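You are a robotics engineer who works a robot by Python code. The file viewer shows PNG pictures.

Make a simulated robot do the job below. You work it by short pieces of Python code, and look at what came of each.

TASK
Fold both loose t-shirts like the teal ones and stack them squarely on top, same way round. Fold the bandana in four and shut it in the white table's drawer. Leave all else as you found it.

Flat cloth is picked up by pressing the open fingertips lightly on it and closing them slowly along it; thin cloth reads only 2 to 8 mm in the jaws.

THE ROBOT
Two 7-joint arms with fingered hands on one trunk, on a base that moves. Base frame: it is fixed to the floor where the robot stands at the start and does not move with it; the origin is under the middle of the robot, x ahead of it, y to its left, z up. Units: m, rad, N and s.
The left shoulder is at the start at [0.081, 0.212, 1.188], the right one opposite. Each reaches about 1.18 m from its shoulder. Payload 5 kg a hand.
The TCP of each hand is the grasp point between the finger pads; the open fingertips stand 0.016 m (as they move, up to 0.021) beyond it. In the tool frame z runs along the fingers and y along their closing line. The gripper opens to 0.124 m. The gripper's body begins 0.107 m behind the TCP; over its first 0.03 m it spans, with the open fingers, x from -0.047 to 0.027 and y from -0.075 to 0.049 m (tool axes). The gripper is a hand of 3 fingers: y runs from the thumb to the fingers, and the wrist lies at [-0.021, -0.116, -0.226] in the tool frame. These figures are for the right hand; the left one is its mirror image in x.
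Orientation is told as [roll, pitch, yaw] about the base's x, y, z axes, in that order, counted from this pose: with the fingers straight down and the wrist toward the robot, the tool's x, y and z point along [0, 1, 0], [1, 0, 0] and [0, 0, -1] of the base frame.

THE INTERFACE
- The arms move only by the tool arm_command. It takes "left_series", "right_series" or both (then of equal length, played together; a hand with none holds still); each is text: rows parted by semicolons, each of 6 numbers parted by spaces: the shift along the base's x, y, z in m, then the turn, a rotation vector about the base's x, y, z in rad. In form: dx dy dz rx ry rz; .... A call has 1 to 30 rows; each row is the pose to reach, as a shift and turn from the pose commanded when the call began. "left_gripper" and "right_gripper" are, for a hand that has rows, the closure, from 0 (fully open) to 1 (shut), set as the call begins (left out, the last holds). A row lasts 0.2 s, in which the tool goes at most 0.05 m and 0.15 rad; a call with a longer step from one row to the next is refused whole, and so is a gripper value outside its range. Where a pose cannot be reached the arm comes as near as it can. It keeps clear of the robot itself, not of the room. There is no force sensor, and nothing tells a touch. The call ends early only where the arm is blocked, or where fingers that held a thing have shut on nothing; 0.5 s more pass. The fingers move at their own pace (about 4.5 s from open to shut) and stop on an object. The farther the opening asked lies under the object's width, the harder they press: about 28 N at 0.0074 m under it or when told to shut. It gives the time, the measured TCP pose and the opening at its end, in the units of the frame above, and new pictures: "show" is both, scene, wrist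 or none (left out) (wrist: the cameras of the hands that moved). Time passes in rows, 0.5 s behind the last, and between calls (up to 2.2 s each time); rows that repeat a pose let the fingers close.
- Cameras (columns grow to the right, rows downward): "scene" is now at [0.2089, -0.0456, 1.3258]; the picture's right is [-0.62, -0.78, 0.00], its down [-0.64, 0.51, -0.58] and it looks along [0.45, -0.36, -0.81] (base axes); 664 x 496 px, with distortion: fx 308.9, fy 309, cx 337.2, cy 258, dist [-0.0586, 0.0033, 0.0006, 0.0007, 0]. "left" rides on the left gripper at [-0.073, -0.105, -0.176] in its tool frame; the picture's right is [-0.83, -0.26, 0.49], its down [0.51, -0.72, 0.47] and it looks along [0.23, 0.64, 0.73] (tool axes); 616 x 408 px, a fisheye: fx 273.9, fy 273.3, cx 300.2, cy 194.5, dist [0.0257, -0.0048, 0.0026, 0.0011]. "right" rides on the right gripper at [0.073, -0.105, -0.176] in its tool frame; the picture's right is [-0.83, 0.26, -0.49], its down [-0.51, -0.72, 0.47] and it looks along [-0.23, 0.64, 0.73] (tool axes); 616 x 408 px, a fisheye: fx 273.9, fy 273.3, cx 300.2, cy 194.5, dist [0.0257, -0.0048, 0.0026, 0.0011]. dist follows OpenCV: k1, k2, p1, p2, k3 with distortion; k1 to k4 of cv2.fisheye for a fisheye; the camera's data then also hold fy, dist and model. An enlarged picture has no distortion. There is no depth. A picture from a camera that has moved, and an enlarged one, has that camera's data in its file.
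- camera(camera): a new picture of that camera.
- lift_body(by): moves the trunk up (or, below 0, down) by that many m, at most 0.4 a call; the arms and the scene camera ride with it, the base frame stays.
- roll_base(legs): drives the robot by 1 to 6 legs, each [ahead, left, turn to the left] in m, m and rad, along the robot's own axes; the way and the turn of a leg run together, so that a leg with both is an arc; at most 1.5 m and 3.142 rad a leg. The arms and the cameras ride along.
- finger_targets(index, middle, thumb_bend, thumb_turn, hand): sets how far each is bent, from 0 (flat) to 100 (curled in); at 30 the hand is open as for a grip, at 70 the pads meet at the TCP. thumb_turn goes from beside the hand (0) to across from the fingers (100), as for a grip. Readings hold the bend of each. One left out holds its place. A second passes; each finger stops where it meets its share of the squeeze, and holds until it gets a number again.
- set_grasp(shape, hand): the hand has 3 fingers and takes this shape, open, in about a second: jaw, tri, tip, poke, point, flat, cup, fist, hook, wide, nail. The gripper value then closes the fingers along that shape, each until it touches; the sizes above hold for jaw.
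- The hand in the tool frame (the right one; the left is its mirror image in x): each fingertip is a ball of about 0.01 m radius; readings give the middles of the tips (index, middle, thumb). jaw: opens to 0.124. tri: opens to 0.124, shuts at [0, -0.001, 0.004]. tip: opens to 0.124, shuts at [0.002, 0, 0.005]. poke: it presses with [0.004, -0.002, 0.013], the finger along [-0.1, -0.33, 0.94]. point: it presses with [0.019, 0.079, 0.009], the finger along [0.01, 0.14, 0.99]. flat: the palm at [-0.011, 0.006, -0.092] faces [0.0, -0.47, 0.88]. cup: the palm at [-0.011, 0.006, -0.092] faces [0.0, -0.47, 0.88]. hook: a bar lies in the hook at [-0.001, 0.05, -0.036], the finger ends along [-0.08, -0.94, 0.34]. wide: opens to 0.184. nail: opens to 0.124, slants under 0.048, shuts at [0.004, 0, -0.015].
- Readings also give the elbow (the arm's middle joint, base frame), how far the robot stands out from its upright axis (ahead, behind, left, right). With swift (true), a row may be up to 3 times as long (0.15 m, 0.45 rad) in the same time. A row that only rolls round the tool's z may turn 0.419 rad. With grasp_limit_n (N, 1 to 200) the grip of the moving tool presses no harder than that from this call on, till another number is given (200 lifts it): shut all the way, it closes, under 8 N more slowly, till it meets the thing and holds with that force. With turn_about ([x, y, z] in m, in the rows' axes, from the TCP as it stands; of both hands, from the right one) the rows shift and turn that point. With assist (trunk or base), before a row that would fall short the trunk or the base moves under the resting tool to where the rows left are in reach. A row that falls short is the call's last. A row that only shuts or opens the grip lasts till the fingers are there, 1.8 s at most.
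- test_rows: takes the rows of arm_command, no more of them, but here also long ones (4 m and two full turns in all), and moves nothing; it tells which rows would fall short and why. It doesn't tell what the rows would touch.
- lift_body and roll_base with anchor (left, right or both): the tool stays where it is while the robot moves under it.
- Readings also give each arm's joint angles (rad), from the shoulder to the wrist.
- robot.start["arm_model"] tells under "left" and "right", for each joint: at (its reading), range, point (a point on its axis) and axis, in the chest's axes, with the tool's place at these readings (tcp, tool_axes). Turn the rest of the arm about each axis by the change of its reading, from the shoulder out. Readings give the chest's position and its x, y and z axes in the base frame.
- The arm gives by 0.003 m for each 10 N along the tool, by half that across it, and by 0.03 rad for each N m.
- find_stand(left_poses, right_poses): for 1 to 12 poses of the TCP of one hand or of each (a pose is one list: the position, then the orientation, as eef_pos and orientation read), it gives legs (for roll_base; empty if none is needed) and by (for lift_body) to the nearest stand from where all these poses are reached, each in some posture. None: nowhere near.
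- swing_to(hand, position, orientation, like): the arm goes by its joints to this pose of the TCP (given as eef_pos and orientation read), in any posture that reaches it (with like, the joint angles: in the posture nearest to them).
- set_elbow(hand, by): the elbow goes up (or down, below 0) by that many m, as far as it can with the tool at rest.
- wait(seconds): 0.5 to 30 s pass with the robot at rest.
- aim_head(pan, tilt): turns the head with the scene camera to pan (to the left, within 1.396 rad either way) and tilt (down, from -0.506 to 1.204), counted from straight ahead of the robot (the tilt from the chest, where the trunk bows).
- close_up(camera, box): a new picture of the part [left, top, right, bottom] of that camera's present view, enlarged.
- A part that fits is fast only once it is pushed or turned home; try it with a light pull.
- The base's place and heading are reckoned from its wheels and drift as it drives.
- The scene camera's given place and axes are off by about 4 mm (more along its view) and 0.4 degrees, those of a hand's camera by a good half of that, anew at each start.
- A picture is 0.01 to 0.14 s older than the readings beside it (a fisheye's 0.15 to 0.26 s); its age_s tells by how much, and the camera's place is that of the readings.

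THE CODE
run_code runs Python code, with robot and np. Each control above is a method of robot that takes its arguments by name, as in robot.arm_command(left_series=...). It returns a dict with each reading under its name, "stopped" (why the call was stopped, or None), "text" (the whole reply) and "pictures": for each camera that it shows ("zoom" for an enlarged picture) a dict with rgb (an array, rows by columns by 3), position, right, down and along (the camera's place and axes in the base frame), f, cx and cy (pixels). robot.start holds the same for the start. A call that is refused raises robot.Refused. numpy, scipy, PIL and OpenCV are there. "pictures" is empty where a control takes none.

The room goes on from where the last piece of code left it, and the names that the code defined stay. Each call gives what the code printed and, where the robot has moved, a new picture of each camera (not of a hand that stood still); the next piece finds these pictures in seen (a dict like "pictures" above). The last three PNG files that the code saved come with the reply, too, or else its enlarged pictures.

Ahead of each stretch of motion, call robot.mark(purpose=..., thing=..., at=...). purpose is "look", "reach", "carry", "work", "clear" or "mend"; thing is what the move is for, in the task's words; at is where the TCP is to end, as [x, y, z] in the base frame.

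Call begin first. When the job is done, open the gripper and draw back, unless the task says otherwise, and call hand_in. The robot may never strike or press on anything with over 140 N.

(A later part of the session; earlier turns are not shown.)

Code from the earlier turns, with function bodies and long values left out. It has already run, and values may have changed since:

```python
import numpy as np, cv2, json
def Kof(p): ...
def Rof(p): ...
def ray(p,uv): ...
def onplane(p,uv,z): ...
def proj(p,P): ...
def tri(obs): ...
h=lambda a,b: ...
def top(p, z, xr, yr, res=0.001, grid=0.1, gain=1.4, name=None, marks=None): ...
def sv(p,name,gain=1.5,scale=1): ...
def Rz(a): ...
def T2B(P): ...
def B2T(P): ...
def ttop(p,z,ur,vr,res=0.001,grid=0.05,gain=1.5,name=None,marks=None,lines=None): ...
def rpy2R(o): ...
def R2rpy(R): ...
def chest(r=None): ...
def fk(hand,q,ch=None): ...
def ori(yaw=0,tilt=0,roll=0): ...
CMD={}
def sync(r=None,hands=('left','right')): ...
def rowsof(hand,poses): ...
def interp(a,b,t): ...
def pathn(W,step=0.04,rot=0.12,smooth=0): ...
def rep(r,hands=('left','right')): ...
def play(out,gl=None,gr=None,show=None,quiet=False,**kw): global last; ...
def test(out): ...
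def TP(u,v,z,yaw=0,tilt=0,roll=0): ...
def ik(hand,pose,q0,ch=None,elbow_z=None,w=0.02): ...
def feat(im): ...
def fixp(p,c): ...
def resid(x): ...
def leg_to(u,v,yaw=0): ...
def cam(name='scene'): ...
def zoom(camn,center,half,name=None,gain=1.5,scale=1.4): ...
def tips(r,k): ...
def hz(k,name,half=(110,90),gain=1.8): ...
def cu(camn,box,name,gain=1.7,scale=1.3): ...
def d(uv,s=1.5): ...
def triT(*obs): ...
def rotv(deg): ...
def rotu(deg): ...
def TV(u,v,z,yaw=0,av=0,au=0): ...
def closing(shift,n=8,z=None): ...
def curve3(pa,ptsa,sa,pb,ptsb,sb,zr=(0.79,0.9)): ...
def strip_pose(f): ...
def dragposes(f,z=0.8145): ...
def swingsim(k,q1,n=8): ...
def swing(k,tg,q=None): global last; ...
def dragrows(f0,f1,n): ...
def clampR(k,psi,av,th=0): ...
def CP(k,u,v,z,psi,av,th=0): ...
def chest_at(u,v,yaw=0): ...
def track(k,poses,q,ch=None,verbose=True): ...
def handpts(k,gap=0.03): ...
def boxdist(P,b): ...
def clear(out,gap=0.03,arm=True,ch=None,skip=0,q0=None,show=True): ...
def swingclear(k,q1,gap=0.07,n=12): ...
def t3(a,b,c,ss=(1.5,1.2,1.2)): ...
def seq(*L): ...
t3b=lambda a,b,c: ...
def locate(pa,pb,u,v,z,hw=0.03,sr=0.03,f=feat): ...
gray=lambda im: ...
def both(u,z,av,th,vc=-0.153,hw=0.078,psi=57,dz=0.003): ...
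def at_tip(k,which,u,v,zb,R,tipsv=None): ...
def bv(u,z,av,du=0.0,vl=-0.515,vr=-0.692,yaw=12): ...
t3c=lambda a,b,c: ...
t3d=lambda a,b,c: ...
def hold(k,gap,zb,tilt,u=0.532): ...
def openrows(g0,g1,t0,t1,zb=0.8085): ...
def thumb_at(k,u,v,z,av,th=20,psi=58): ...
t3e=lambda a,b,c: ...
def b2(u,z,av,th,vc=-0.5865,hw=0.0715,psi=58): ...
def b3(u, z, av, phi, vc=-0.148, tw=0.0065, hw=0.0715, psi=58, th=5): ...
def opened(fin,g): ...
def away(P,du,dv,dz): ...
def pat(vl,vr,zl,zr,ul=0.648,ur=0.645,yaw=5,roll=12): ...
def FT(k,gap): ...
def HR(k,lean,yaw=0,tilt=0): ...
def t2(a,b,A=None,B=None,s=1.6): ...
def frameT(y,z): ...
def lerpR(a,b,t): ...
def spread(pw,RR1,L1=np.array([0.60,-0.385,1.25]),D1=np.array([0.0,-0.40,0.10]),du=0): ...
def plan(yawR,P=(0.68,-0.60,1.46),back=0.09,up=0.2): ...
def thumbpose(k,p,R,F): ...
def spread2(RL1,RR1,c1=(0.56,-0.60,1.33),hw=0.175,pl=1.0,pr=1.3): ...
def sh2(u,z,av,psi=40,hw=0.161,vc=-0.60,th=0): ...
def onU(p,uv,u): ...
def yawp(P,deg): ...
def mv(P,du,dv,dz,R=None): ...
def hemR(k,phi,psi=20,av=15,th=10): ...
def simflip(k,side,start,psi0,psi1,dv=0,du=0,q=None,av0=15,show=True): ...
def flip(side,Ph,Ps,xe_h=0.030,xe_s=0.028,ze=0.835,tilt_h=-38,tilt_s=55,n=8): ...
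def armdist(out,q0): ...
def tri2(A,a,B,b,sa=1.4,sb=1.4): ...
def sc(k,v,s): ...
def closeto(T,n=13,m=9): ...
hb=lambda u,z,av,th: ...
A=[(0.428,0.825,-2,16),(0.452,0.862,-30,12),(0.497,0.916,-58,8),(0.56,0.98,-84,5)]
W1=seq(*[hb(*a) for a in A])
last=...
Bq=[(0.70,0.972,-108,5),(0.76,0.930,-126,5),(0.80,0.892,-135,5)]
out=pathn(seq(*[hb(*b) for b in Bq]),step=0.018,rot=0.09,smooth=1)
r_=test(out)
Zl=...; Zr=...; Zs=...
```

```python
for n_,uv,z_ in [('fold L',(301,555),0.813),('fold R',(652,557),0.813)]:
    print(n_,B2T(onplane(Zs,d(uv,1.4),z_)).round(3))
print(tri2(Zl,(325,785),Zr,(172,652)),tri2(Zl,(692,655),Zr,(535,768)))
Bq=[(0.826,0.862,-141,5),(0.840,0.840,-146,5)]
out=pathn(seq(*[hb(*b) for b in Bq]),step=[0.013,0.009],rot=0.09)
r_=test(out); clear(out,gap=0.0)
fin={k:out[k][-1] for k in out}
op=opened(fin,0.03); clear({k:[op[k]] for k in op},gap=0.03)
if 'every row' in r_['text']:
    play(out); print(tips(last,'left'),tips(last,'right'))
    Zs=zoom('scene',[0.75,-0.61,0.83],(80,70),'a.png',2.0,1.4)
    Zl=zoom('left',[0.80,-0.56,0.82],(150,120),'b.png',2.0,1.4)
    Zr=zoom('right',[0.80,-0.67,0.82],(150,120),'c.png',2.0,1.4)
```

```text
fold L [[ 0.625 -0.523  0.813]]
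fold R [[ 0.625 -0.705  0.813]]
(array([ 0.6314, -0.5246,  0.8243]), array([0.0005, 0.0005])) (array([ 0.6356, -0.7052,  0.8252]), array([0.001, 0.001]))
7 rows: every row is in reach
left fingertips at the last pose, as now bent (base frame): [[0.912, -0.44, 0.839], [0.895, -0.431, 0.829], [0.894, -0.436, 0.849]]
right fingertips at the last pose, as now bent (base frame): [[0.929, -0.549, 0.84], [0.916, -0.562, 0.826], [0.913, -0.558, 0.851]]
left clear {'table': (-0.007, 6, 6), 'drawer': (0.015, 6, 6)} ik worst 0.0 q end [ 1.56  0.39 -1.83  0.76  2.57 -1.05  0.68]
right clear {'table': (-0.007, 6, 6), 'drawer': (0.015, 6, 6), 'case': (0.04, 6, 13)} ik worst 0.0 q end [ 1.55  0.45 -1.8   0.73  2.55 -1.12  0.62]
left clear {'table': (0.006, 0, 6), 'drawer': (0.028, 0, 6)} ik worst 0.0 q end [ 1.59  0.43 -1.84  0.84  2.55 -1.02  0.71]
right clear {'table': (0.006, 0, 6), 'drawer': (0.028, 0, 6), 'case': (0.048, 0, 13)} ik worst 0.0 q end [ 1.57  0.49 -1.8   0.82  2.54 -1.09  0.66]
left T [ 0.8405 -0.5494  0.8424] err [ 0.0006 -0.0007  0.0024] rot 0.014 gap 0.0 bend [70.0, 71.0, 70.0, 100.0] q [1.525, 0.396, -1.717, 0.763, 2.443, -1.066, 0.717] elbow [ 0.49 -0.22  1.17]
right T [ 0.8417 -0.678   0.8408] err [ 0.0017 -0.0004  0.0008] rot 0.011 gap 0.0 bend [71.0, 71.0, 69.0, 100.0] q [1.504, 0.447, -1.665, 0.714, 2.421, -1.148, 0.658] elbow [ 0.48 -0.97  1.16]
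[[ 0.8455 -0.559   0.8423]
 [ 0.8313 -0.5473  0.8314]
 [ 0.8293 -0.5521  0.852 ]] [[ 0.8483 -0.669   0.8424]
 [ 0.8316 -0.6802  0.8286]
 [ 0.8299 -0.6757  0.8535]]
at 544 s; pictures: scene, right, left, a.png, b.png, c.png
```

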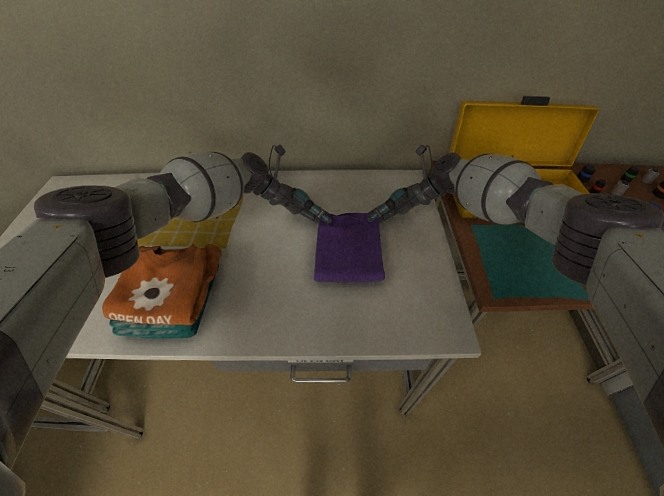

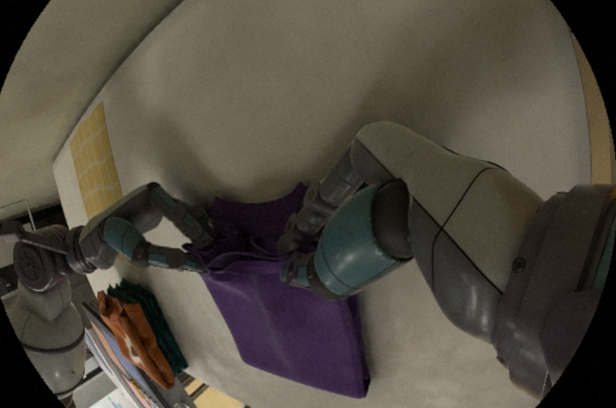

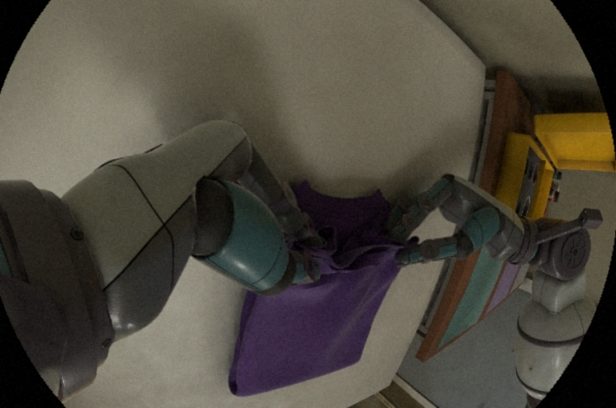

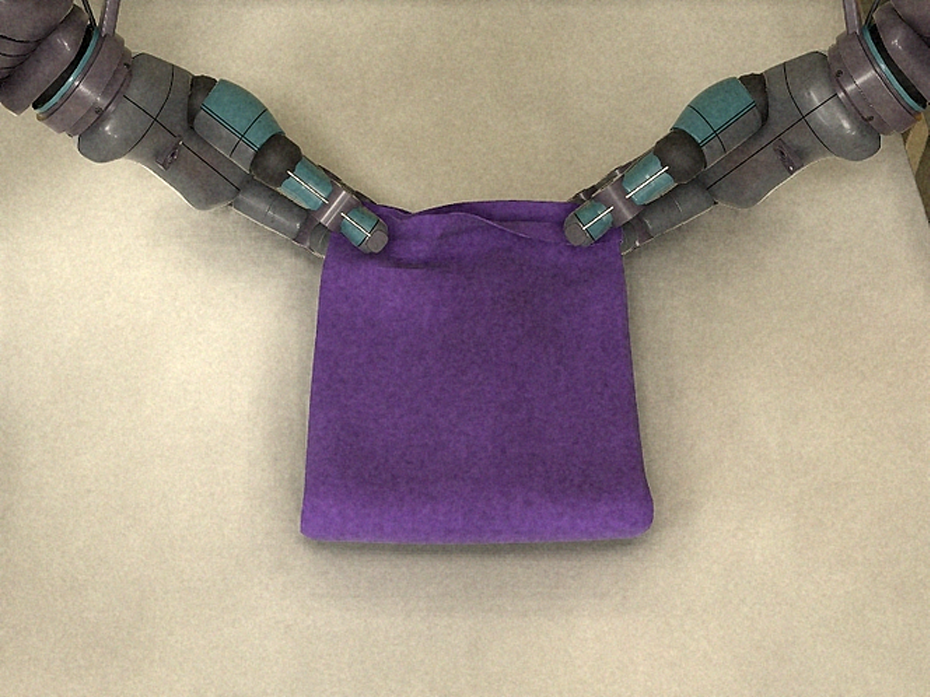

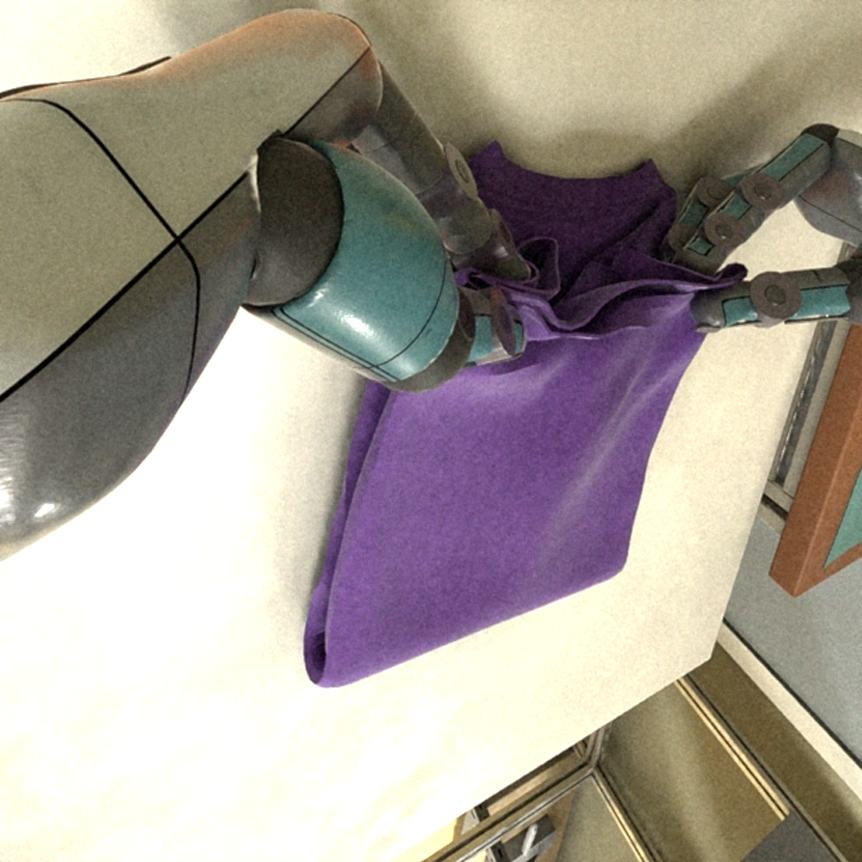

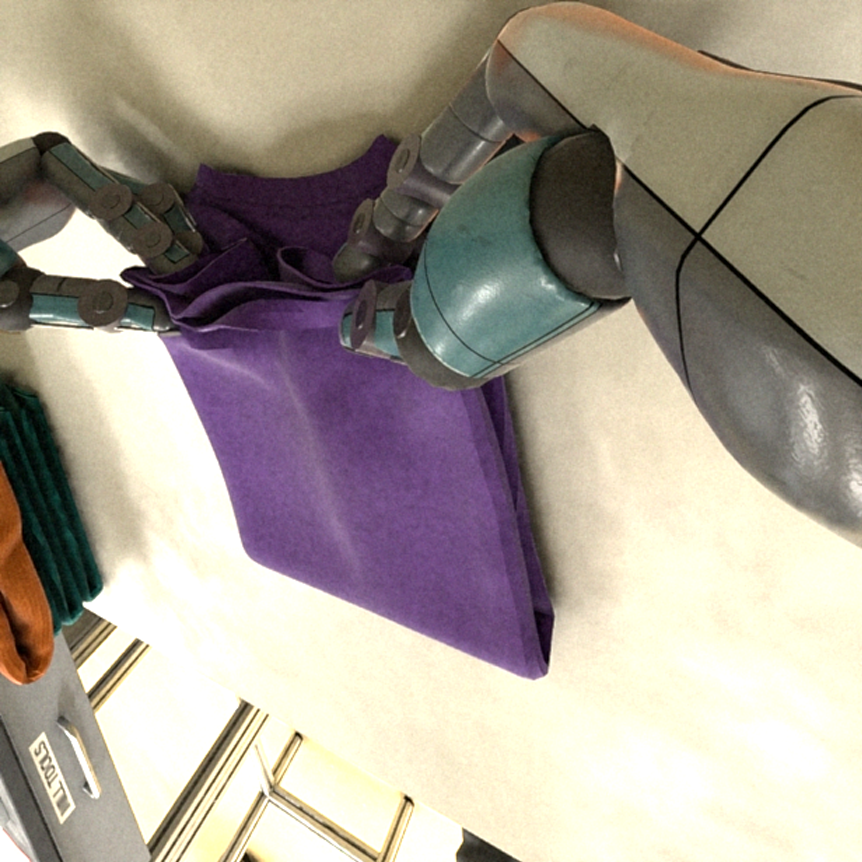

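```python
fin={k:mv(CMD[k],0,0,0.003) for k in CMD}
op=opened(fin,0.032)
o1=closeto(op,n=6,m=6)
sv_=dict(CMD)
for k in CMD: CMD[k]=o1[k][-1]
W=seq(away(op,0.024,0.022,0.0),away(op,0.04,0.058,0.004),away(op,0.03,0.10,0.04))
o2=pathn(W,step=[0.011,0.015,0.025],rot=0.1)
CMD.update(sv_)
out={k:o1[k]+o2[k] for k in o1}
r_=test(out); clear({k:o2[k] for k in o2},gap=0.032)
if 'every row' in r_['text']:
    robot.mark(purpose='clear',thing='purple t-shirt: let go of the hem',at=[float(x) for x in out['right'][-1][0]])
    play(out,gl=0.74,gr=0.74)
    Zs=zoom('scene',[0.75,-0.61,0.83],(80,70),'a.png',2.0,1.4)
    Zl=zoom('left',[0.78,-0.60,0.82],(130,110),'b.png',2.0,1.4)
    Zr=zoom('right',[0.78,-0.63,0.82],(130,110),'c.png',2.0,1.4)
```

```text
15 rows: every row is in reach
left fingertips at the last pose, as now bent (base frame): [[0.918, -0.336, 0.895], [0.902, -0.328, 0.885], [0.901, -0.332, 0.906]]
right fingertips at the last pose, as now bent (base frame): [[0.966, -0.646, 0.897], [0.952, -0.659, 0.884], [0.949, -0.655, 0.908]]
left clear {'table': (0.009, 1, 4), 'drawer': (0.031, 1, 4)} ik worst 0.0 q end [ 1.58  0.47 -1.69  0.66  2.47 -1.25  0.65]
right clear {'table': (0.009, 1, 4), 'drawer': (0.031, 1, 4), 'case': (0.027, 6, 12), 'brown': (0.045, 8, 11)} ik worst 0.0 q end [ 1.56  0.49 -1.65  0.56  2.44 -1.35  0.58]
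left T [ 0.8622 -0.4476  0.8957] err [ 0.0005 -0.0001 -0.0009] rot 0.004 gap 0.0344 bend [60.0, 60.0, 59.0, 100.0] q [1.559, 0.475, -1.63, 0.679, 2.41, -1.255, 0.668] elbow [ 0.48 -0.18  1.19]
right T [ 0.8625 -0.7791  0.8949] err [ 0.0009 -0.0005 -0.0017] rot 0.002 gap 0.0348 bend [60.0, 60.0, 59.0, 100.0] q [1.543, 0.496, -1.581, 0.579, 2.384, -1.347, 0.595] elbow [ 0.48 -0.99  1.18]
at 548 s; pictures: scene, right, left, a.png, b.png, c.png
```

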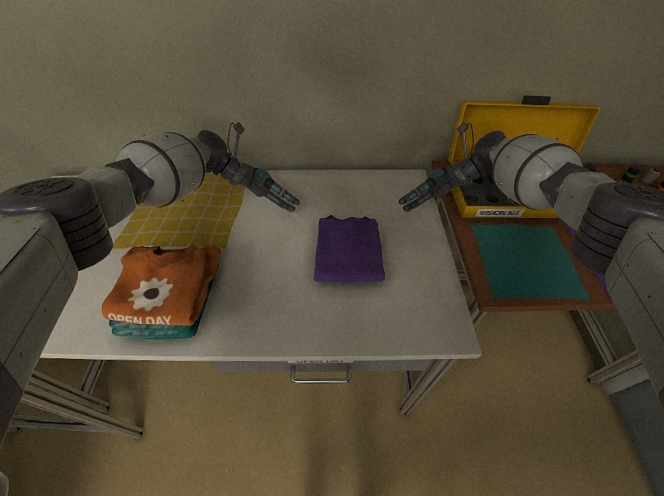

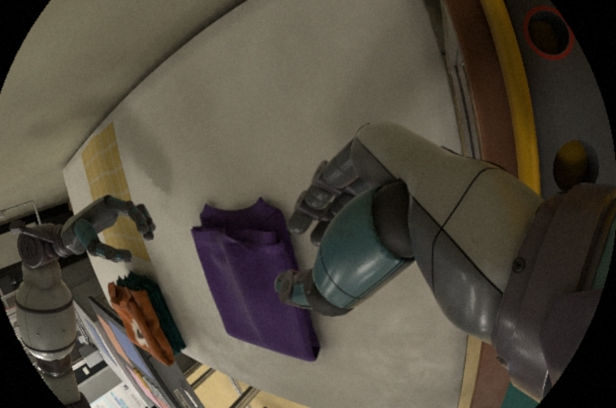

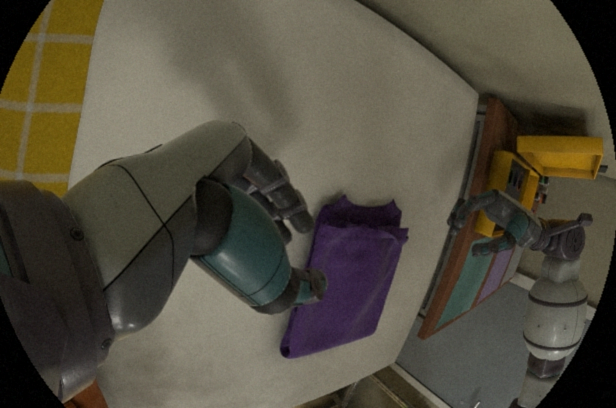

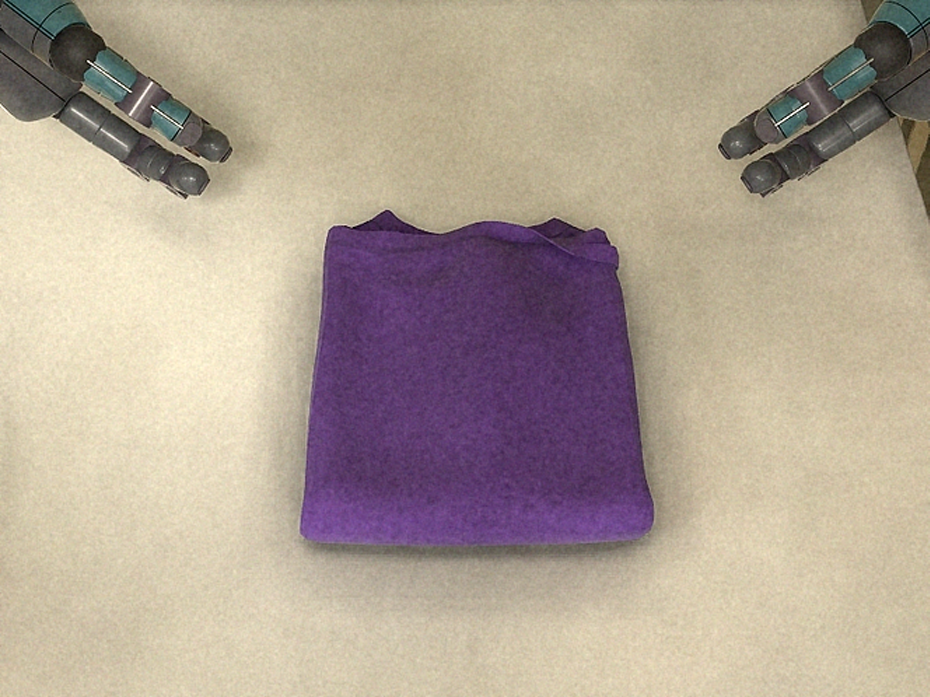

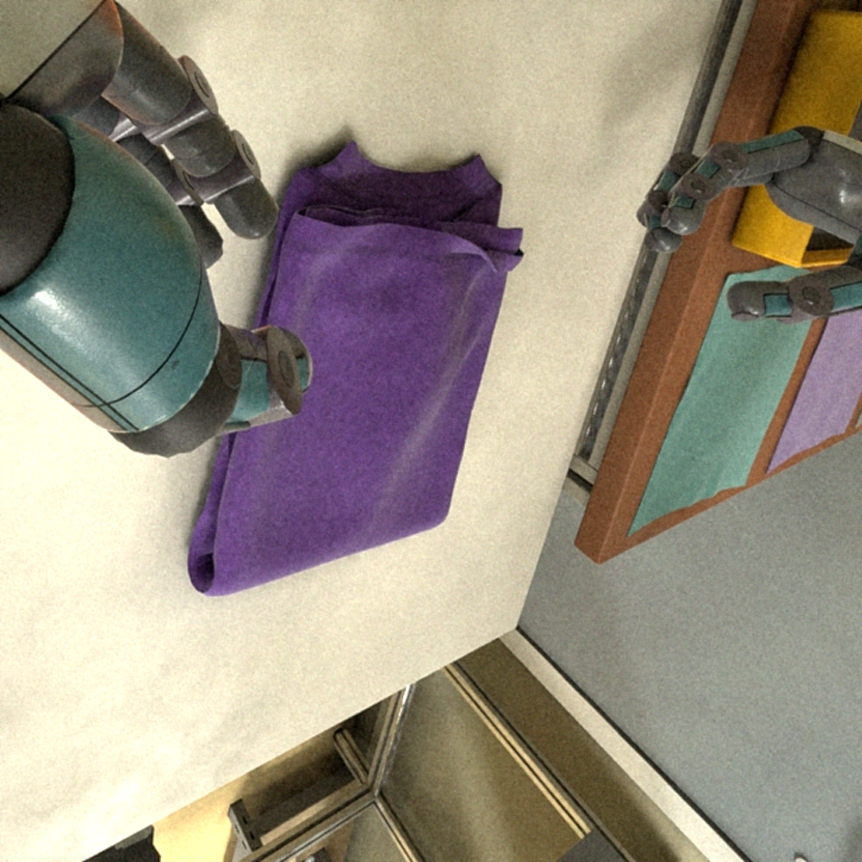

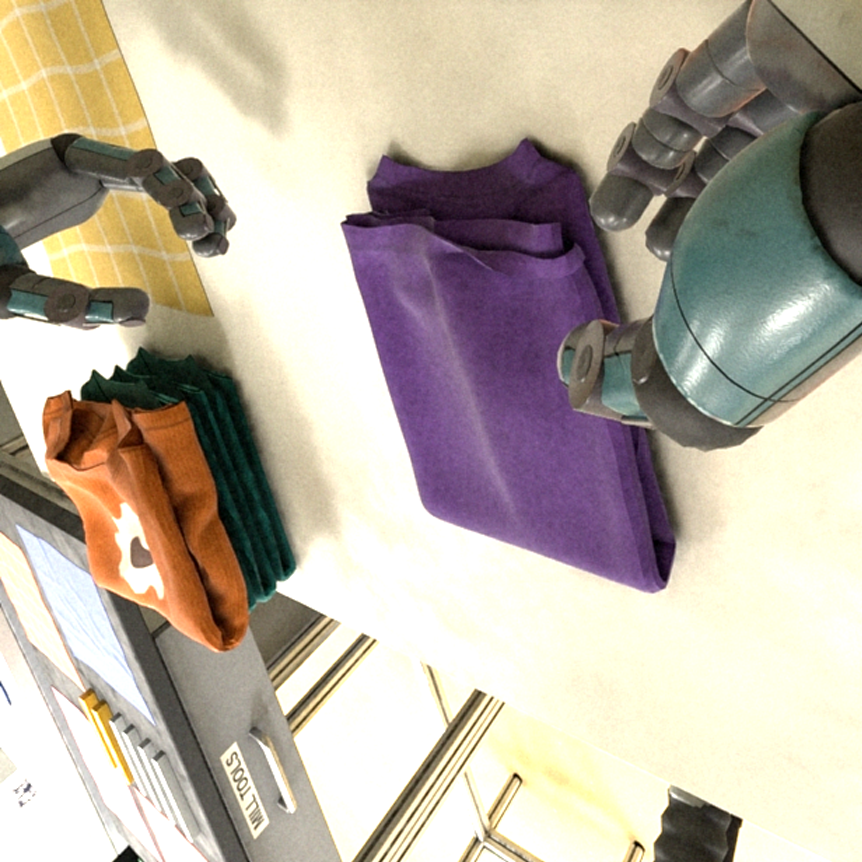

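```python
print('hem L',tri2(Zl,(297,213),Zr,(343,224)))
print('hem R inner',tri2(Zl,(522,229),Zr,(560,224)))
print('hem R outer',tri2(Zl,(521,254),Zr,(583,250)))
print('neck L',tri2(Zl,(353,141),Zr,(385,155)))
print('neck R',tri2(Zl,(477,155),Zr,(526,139)))
print('sh L',tri2(Zl,(298,172),Zr,(368,184)))
print('sh R',tri2(Zl,(502,186),Zr,(578,173)))
print('fold L',tri2(Zl,(215,593),Zr,(428,510)),tri2(Zl,(215,593),Zs,(303,535)))
print('fold R',tri2(Zl,(445,518),Zr,(655,590)),tri2(Zr,(655,590),Zs,(650,533)))
print('hem mid',tri2(Zl,(440,231),Zs,(520,226)))
```

```text
hem L (array([ 0.8556, -0.5278,  0.8217]), array([0.0025, 0.0025]))
hem R inner (array([ 0.8531, -0.7   ,  0.8257]), array([0.0001, 0.0001]))
hem R outer (array([ 0.8377, -0.7081,  0.8243]), array([0.0014, 0.0014]))
neck L (array([ 0.8916, -0.5648,  0.8067]), array([0.0011, 0.0011]))
neck R (array([ 0.8908, -0.6709,  0.8015]), array([0.0005, 0.0005]))
sh L (array([ 0.8729, -0.5366,  0.8037]), array([0.0005, 0.0005]))
sh R (array([ 0.8723, -0.7007,  0.8038]), array([0.0013, 0.0013]))
fold L (array([ 0.6492, -0.5282,  0.8269]), array([0.001, 0.001])) (array([ 0.6369, -0.5289,  0.8192]), array([0.0062, 0.0062]))
fold R (array([ 0.65  , -0.7055,  0.8297]), array([0.0006, 0.0006])) (array([ 0.637 , -0.7009,  0.8197]), array([0.0035, 0.0035]))
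hem mid (array([ 0.8516, -0.6402,  0.8215]), array([0.0064, 0.0064]))
at 548 s; pictures: none, as the robot has not moved
```

```python
C0=np.array([0.748,-0.615]); 
def spin(y0,shift=0.0,z=0.822,C1=(0.61,-0.60),C2=(0.505,-0.585),n=12):
    L=[]
    for t in np.linspace(0,1,n+1):
        c=C0+(np.array(C1)-C0)*t; L.append(TP(c[0]+shift,c[1],z,y0-180*t))
    L.append(TP(C2[0]+shift,C2[1],z,y0-180)); return L
for shift in (0,0.085):
  for y0 in (100,120,140):
    L=spin(y0,shift); q_=np.array(last['right_joint angles']); Q=[]; w=0
    cur=(CMD['right'][0]+T2B([shift,0,0])-T2B([0,0,0]),CMD['right'][1]) if False else CMD['right']
    for P_ in [interp(cur,mv(L[0],0,0,0.08),t) for t in np.linspace(0.1,1,10)]+L:
        q_,e,er,el=ik('right',P_,q_,None,w=0.03); Q.append(q_.round(2)); w=max(w,e+0.1*er)
    print(shift,y0,'worst',round(w,4)); print(np.array(Q)[[10,14,18,22,23]])
```

```text
0 100 worst 0.0269
[[ 1.47  0.53 -1.51  1.29  1.88 -1.03 -1.2 ]
 [ 1.3   0.69 -1.41  1.79  0.79 -0.87  0.52]
 [ 1.08  0.51 -1.25  1.92  0.24 -1.68  1.54]
 [ 1.52  0.32 -1.75  1.73  1.01 -1.98  2.86]
 [ 1.49  0.35 -1.79  1.92  1.05 -1.98  2.97]]
0 120 worst 0.0001
[[ 1.49  0.43 -1.5   1.14  1.95 -1.27 -1.55]
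 [ 1.4   0.69 -1.51  1.7   1.18 -0.73 -0.02]
 [ 1.1   0.6  -1.28  1.95  0.31 -1.42  1.27]
 [ 1.41  0.39 -1.66  1.84  0.71 -1.98  2.5 ]
 [ 1.53  0.33 -1.88  2.03  0.89 -1.98  2.83]]
0 140 worst 0.0101
[[ 1.53  0.34 -1.56  1.    1.99 -1.47 -1.87]
 [ 1.5   0.66 -1.62  1.58  1.64 -0.73 -0.63]
 [ 1.19  0.68 -1.36  1.95  0.46 -1.14  1.  ]
 [ 1.01  0.42 -1.22  1.94  0.17 -1.98  1.81]
 [ 1.38  0.43 -1.77  2.12  0.55 -1.98  2.39]]
0.085 100 worst 0.0001
[[ 1.52  0.36 -1.51  0.91  2.   -1.13 -1.4 ]
 [ 1.47  0.6  -1.57  1.54  0.98 -0.73  0.42]
 [ 1.28  0.48 -1.39  1.71  0.39 -1.52  1.57]
 [ 1.46  0.28 -1.6   1.51  0.87 -1.98  2.63]
 [ 1.53  0.3  -1.78  1.76  1.04 -1.98  2.92]]
0.085 120 worst 0.0112
[[ 1.56  0.22 -1.57  0.67  2.08 -1.38 -1.79]
 [ 1.62  0.58 -1.77  1.44  1.53 -0.57 -0.23]
 [ 1.36  0.56 -1.5   1.74  0.47 -1.24  1.34]
 [ 1.28  0.34 -1.4   1.64  0.49 -1.98  2.19]
 [ 1.45  0.36 -1.71  1.86  0.76 -1.98  2.58]]
0.085 140 worst 0.0385
[[ 1.57  0.   -1.59  0.28  2.03 -1.65 -2.21]
 [ 1.56  0.53 -1.66  1.3   1.87 -0.77 -0.86]
 [ 1.38  0.62 -1.51  1.73  0.6  -0.99  0.98]
 [ 1.22  0.41 -1.36  1.74  0.36 -1.82  1.87]
 [ 1.15  0.43 -1.41  1.96  0.32 -1.98  2.  ]]
at 548 s; pictures: none, as the robot has not moved
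```

```python
def spin(y0,z=0.822,C1=(0.61,-0.615),C2=(0.505,-0.60),n=12):
    L=[]
    for t in np.linspace(0,1,n+1):
        c=C0+(np.array(C1)-C0)*t; L.append(TP(c[0],c[1],z,y0-180*t))
    L.append(TP(C2[0],C2[1],z,y0-180)); return L
for y0 in (120,128,135):
    L=spin(y0); a=[interp(CMD['right'],mv(L[0],0,0,0.09),t) for t in (0.25,0.5,0.75,1)]
    print(y0); test({'right':a+L}); clear({'right':a+L},gap=0.10)
```

```text
120
18 rows: every row is in reach
right fingertips at the last pose, as now bent (base frame): [[0.604, -0.548, 0.816], [0.586, -0.563, 0.817], [0.565, -0.511, 0.818]]
right clear {'table': (0.007, 17, 0), 'drawer': (0.029, 17, 0)} ik worst 0.0001 q end [ 1.52  0.37 -1.88  2.05  0.87 -1.98  2.82]
128
18 rows: every row is in reach
right fingertips at the last pose, as now bent (base frame): [[0.606, -0.545, 0.816], [0.59, -0.562, 0.817], [0.562, -0.514, 0.818]]
right clear {'table': (0.007, 17, 0), 'lid': (0.048, 0, 13), 'drawer': (0.029, 17, 0)} ik worst 0.0001 q end [ 1.48  0.4  -1.86  2.09  0.75 -1.98  2.66]
135
18 rows: right hand would fall short: row 1, 2 (row 1: the arm is stretched; short by 0.005 m and 0.105 rad; another posture of the arm reaches the last pose; with assist the robot looks for a place from which the rows are in reach)
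right fingertips at the last pose, as now bent (base frame): [[0.608, -0.541, 0.816], [0.593, -0.561, 0.817], [0.56, -0.516, 0.818]]
right clear {'table': (0.007, 17, 0), 'lid': (0.043, 0, 13), 'drawer': (0.029, 17, 0)} ik worst 0.0013 q end [ 1.43  0.44 -1.81  2.12  0.62 -1.98  2.5 ]
at 548 s; pictures: scene
```

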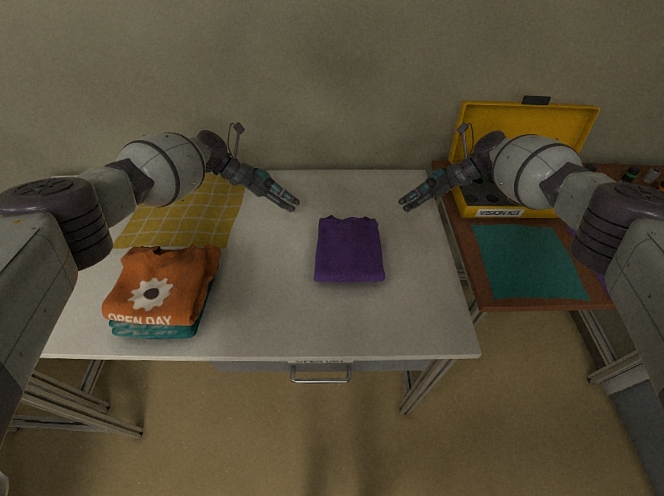

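```python
Y0=125
top=TP(C0[0],C0[1],0.852,Y0)
Wr=[(T2B([0.80,-0.75,0.915]),lerpR(CMD['right'][1],top[1],0.2)),(T2B([0.76,-0.68,0.92]),lerpR(CMD['right'][1],top[1],0.62)),(T2B([0.748,-0.622,0.895]),lerpR(CMD['right'][1],top[1],0.95)),top]
Wl=[CP('left',0.76,-0.43,0.95,58,-125,8),CP('left',0.60,-0.42,0.985,58,-85,12),CP('left',0.47,-0.42,0.96,58,-45,18),CP('left',0.43,-0.42,0.925,58,-22,20)]
out=pathn({'left':Wl,'right':Wr},step=0.035,rot=0.11,smooth=2)
r_=test(out); q=clear(out,gap=0.115); armdist(out,{k:np.array(last[k+'_joint angles']) for k in out})
L=spin(Y0); armdist({'right':L,'left':[Wl[-1]]*len(L)},q)
```

```text
30 rows: every row is in reach
left fingertips at the last pose, as now bent (base frame): [[0.492, -0.38, 0.945], [0.507, -0.364, 0.938], [0.467, -0.362, 0.901]]
right fingertips at the last pose, as now bent (base frame): [[0.801, -0.498, 0.846], [0.818, -0.481, 0.847], [0.843, -0.531, 0.848]]
left clear {'table': (0.031, 0, 1)} ik worst 0.0001 q end [-0.28  0.7   0.03  2.18  2.41 -0.62 -1.5 ]
right clear {'table': (0.025, 0, 1), 'drawer': (0.047, 0, 1), 'case': (0.039, 0, 12)} ik worst 0.0 q end [ 1.5   0.43 -1.45  1.15  1.93 -1.36 -1.58]
arm distance (0.242, 17)
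arm distance (0.057, 13)
at 548 s; pictures: scene
```

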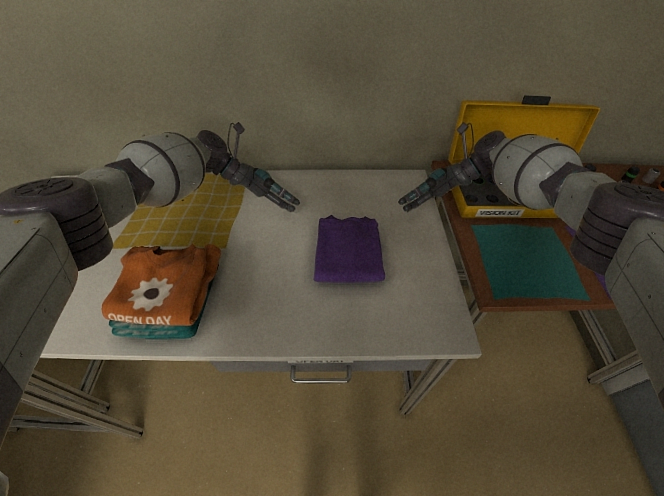

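```python
Wl=[CP('left',0.76,-0.43,0.95,58,-125,8),CP('left',0.60,-0.41,0.985,58,-85,12),CP('left',0.47,-0.385,0.96,58,-45,18),CP('left',0.43,-0.375,0.92,58,-20,20)]
out=pathn({'left':Wl,'right':Wr},step=0.038,rot=0.12,smooth=2)
r_=test(out); q=clear(out,gap=0.115); armdist({'right':L,'left':[Wl[-1]]*len(L)},q)
if 'every row' in r_['text']:
    robot.mark(purpose='reach',thing='purple t-shirt: press on it to turn it round',at=[float(x) for x in TP(C0[0],C0[1],0.82,Y0)[0]])
    play(out,gl=0.55,gr=0.08); print(tips(last,'right'))
    Zs=zoom('scene',[0.75,-0.61,0.83],(80,70),'a.png',2.0,1.4)
    Zl=zoom('left',[0.75,-0.615,0.82],(70,60),'b.png',2.0,1.4)
```

```text
27 rows: every row is in reach
left fingertips at the last pose, as now bent (base frame): [[0.484, -0.335, 0.94], [0.5, -0.32, 0.934], [0.461, -0.317, 0.896]]
right fingertips at the last pose, as now bent (base frame): [[0.801, -0.498, 0.846], [0.818, -0.481, 0.847], [0.843, -0.531, 0.848]]
left clear {'table': (0.033, 0, 1)} ik worst 0.0001 q end [-0.32  0.75  0.09  2.11  2.58 -0.69 -1.64]
right clear {'table': (0.026, 0, 1), 'drawer': (0.048, 0, 1), 'case': (0.04, 0, 12)} ik worst 0.0 q end [ 1.5   0.43 -1.45  1.15  1.93 -1.36 -1.58]
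arm distance (0.088, 13)
left T [ 0.4308 -0.3755  0.9193] err [ 0.0009 -0.0004 -0.0007] rot 0.002 gap 0.0548 bend [52.0, 52.0, 53.0, 100.0] q [-0.297, 0.66, 0.134, 2.105, 2.44, -0.757, -1.522] elbow [-0.12 -0.07  1.  ]
right T [ 0.7492 -0.6156  0.8508] err [ 0.0013 -0.0004 -0.0012] rot 0.003 gap 0.114 bend [34.0, 34.0, 33.0, 98.0] q [1.499, 0.424, -1.457, 1.138, 1.934, -1.36, -1.592] elbow [ 0.49 -0.96  1.17]
[[ 0.7047 -0.5661  0.8458]
 [ 0.7251 -0.5524  0.8456]
 [ 0.7887 -0.6705  0.8462]]
at 555 s; pictures: scene, right, left, a.png, b.png
```

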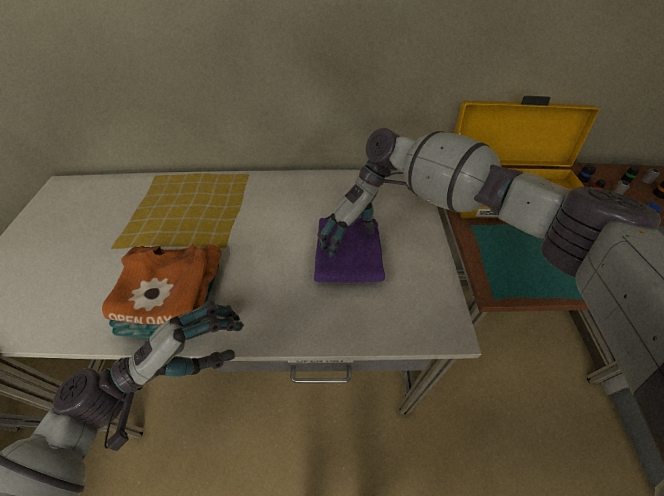

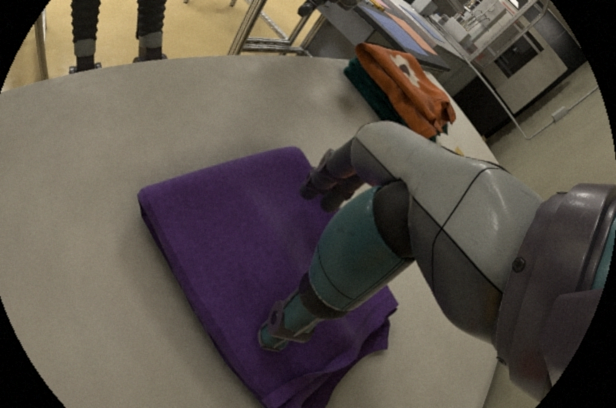

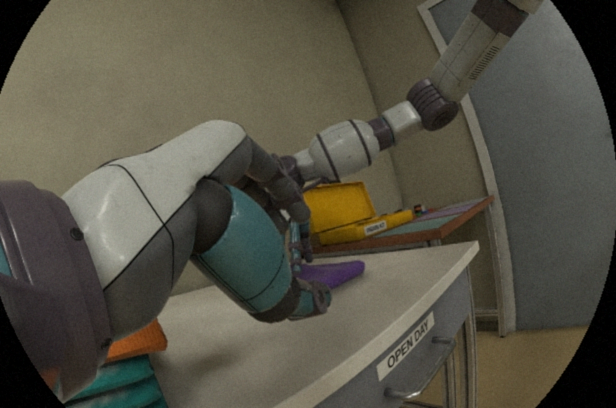

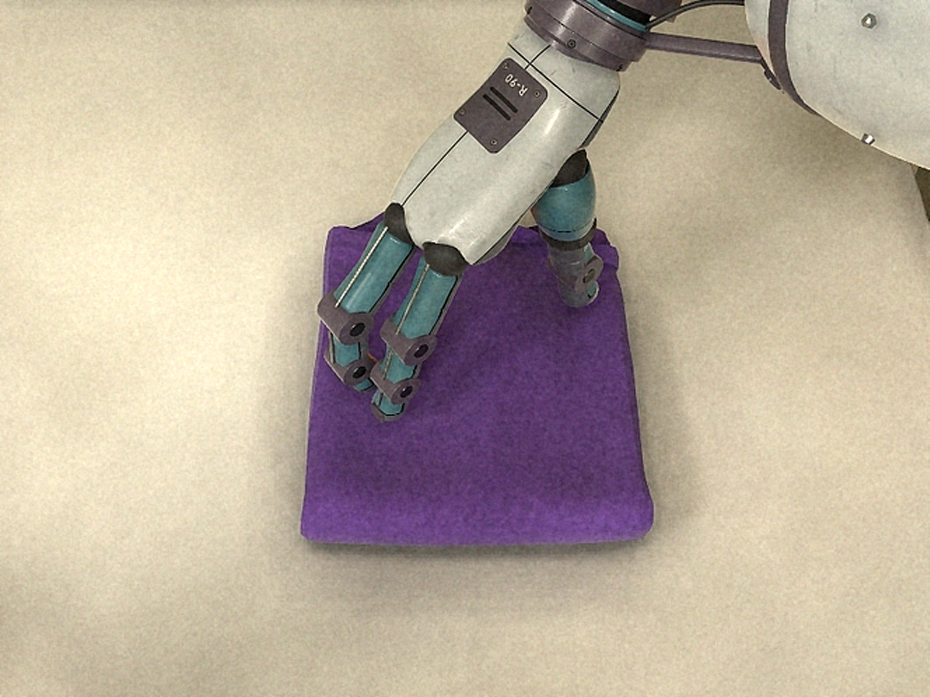

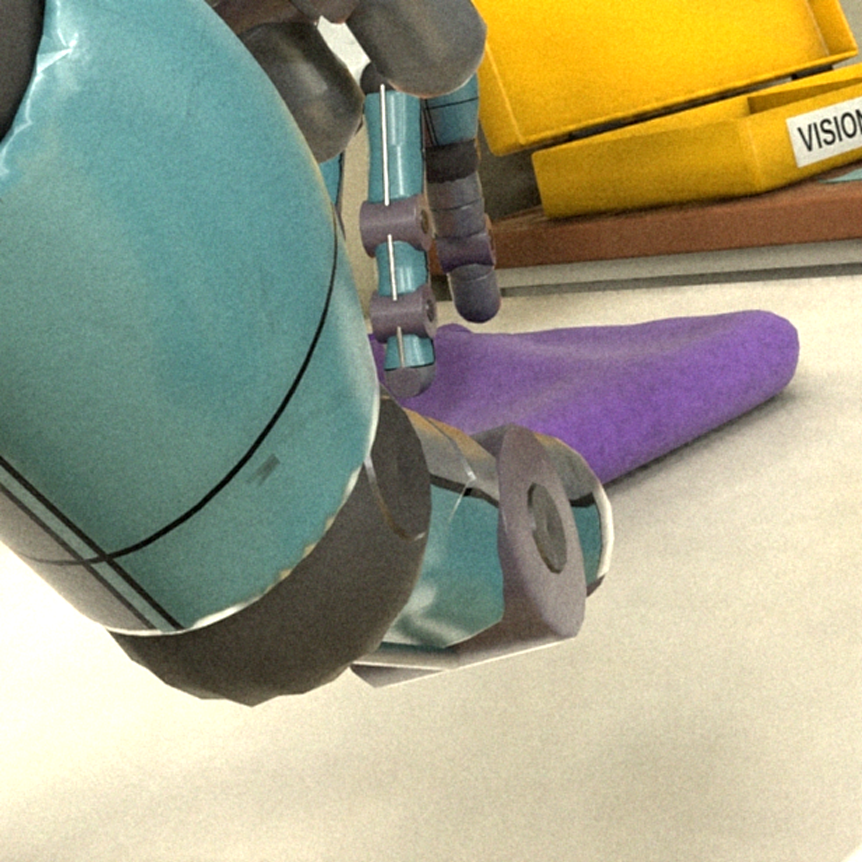

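```python
out=pathn({'right':[TP(C0[0],C0[1],0.830,Y0),TP(C0[0],C0[1],0.8175,Y0)]},step=[0.011,0.0045])
play(out); print(tips(last,'right'))
Zs=zoom('scene',[0.75,-0.61,0.83],(80,70),'a.png',2.0,1.4)
Zl=zoom('left',[0.72,-0.64,0.82],(50,40),'b.png',2.0,1.4)
```

```text
right T [ 0.7495 -0.6152  0.8203] err [ 0.0015 -0.      0.0028] rot 0.005 gap 0.1132 bend [33.0, 34.0, 33.0, 98.0] q [1.461, 0.4, -1.449, 1.084, 1.918, -1.349, -1.635] elbow [ 0.48 -0.95  1.15]
[[ 0.7044 -0.5649  0.8158]
 [ 0.7242 -0.5531  0.8169]
 [ 0.7888 -0.6702  0.8171]]
at 557 s; pictures: scene, right, a.png, b.png
```

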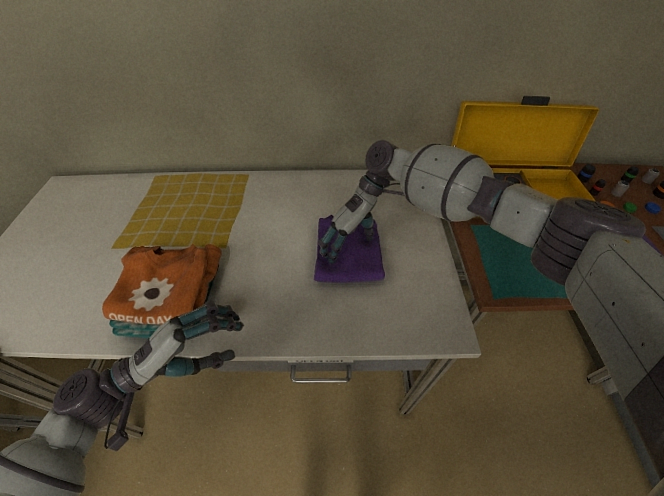

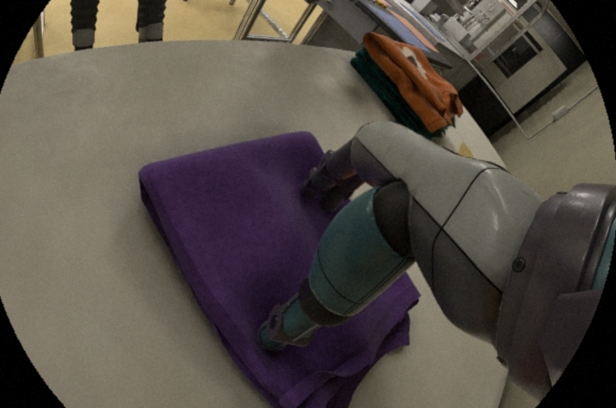

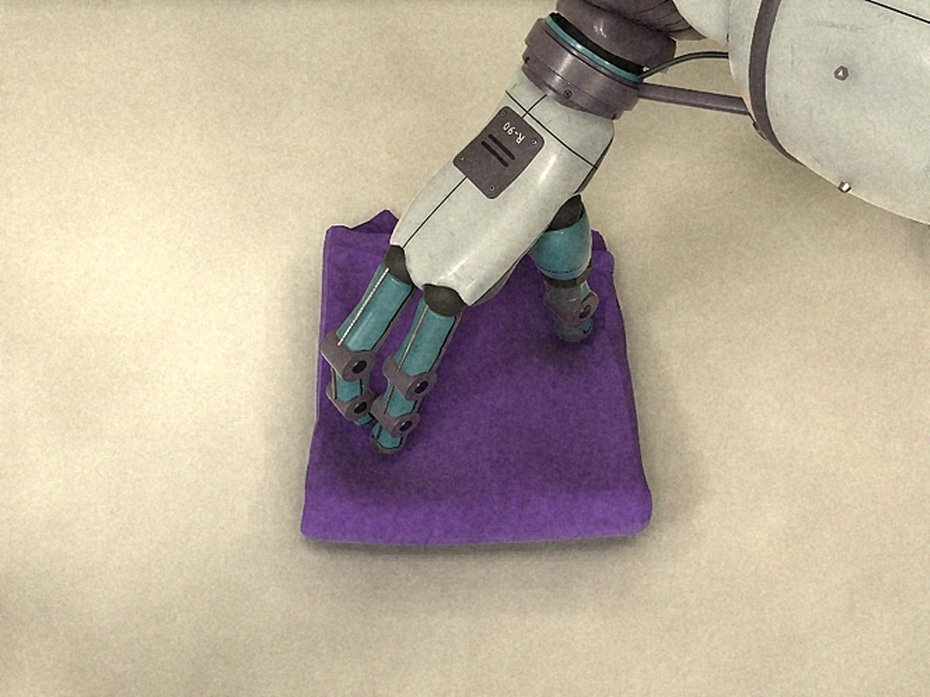

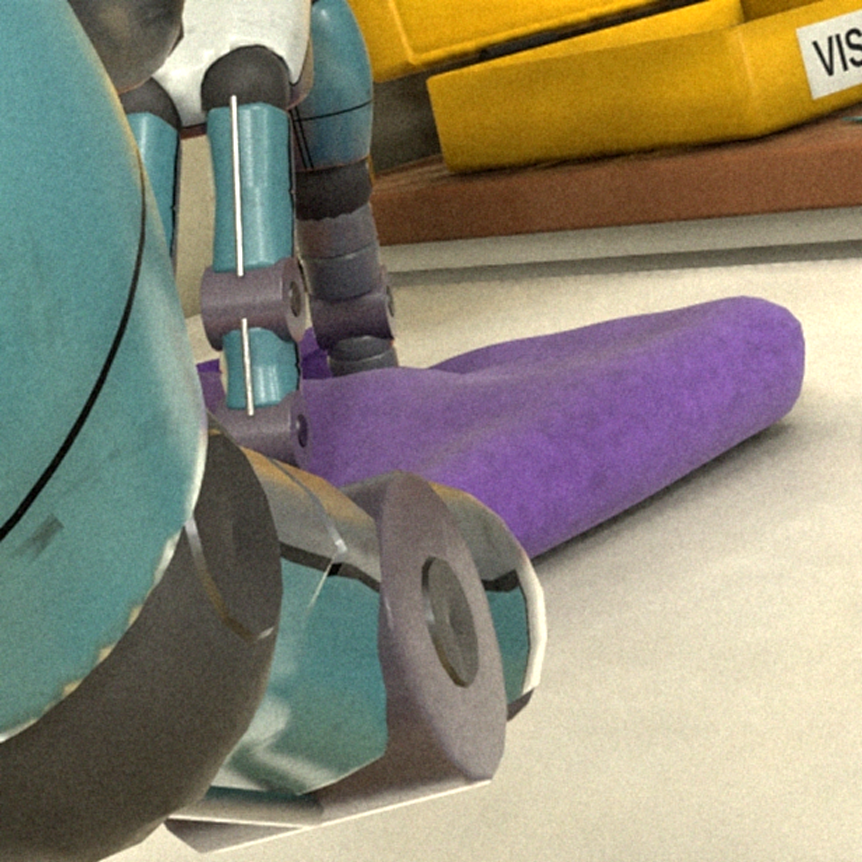

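```python
L=spin(Y0,z=0.8178,n=36)
robot.mark(purpose='work',thing='purple t-shirt: turn it round and slide it to the table edge',at=[float(x) for x in L[-1][0]])
play({'right':L[1:13]}); print(tips(last,'right'))
Zs=zoom('scene',[0.70,-0.61,0.83],(90,80),'a.png',2.0,1.4)
sv(cam('right'),'b.png',1.9,1.4)
```

```text
right T [ 0.704  -0.6138  0.8209] err [0.0018 0.0015 0.0031] rot 0.010 gap 0.1156 bend [32.0, 33.0, 33.0, 97.0] q [1.449, 0.695, -1.58, 1.658, 1.335, -0.679, -0.194] elbow [ 0.42 -1.07  1.16]
[[ 0.7243 -0.551   0.8154]
 [ 0.7449 -0.5596  0.8168]
 [ 0.6763 -0.6754  0.8174]]
at 561 s; pictures: scene, right, a.png, b.png
```

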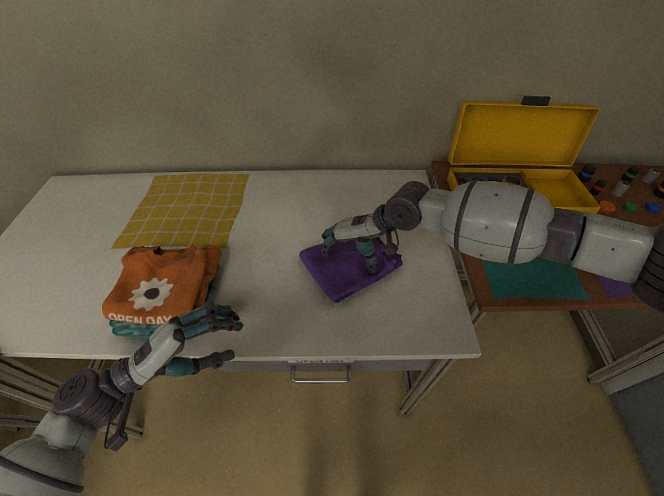

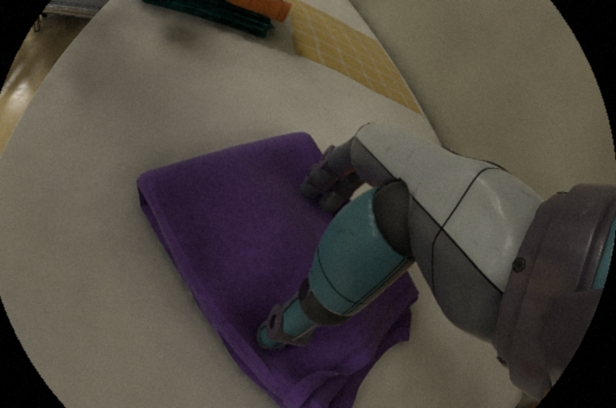

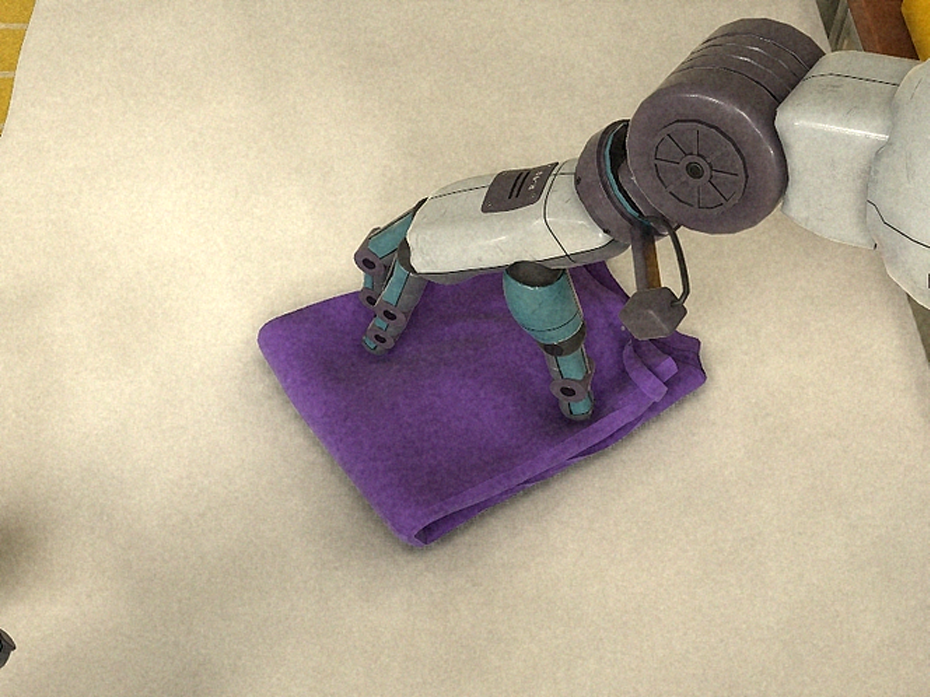

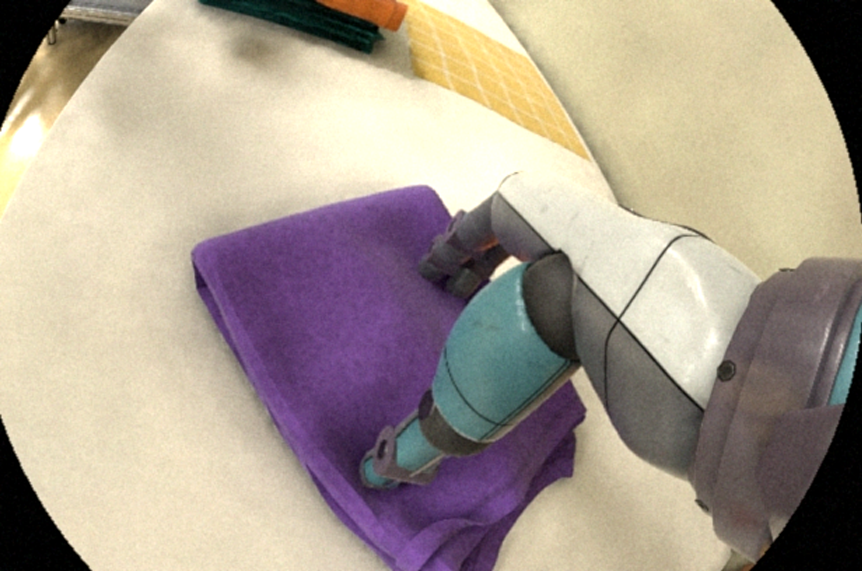

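```python
L=spin(Y0,z=0.8183,n=36)
play({'right':L[13:37]}); print(tips(last,'right'))
Zs=zoom('scene',[0.60,-0.61,0.83],(100,90),'a.png',2.0,1.4)
sv(cam('right'),'b.png',1.9,1.4)
Zl=zoom('left',[0.55,-0.62,0.82],(110,90),'c.png',2.0,1.4)
```

```text
right T [ 0.6128 -0.6158  0.8216] err [ 0.0028 -0.0003  0.0033] rot 0.010 gap 0.1112 bend [32.0, 33.0, 36.0, 98.0] q [1.265, 0.438, -1.496, 1.881, 0.503, -2.014, 2.276] elbow [ 0.43 -0.96  1.07]
[[ 0.6571 -0.6647  0.8161]
 [ 0.6393 -0.6782  0.8176]
 [ 0.5775 -0.5641  0.8166]]
at 570 s; pictures: scene, right, a.png, b.png, c.png
```

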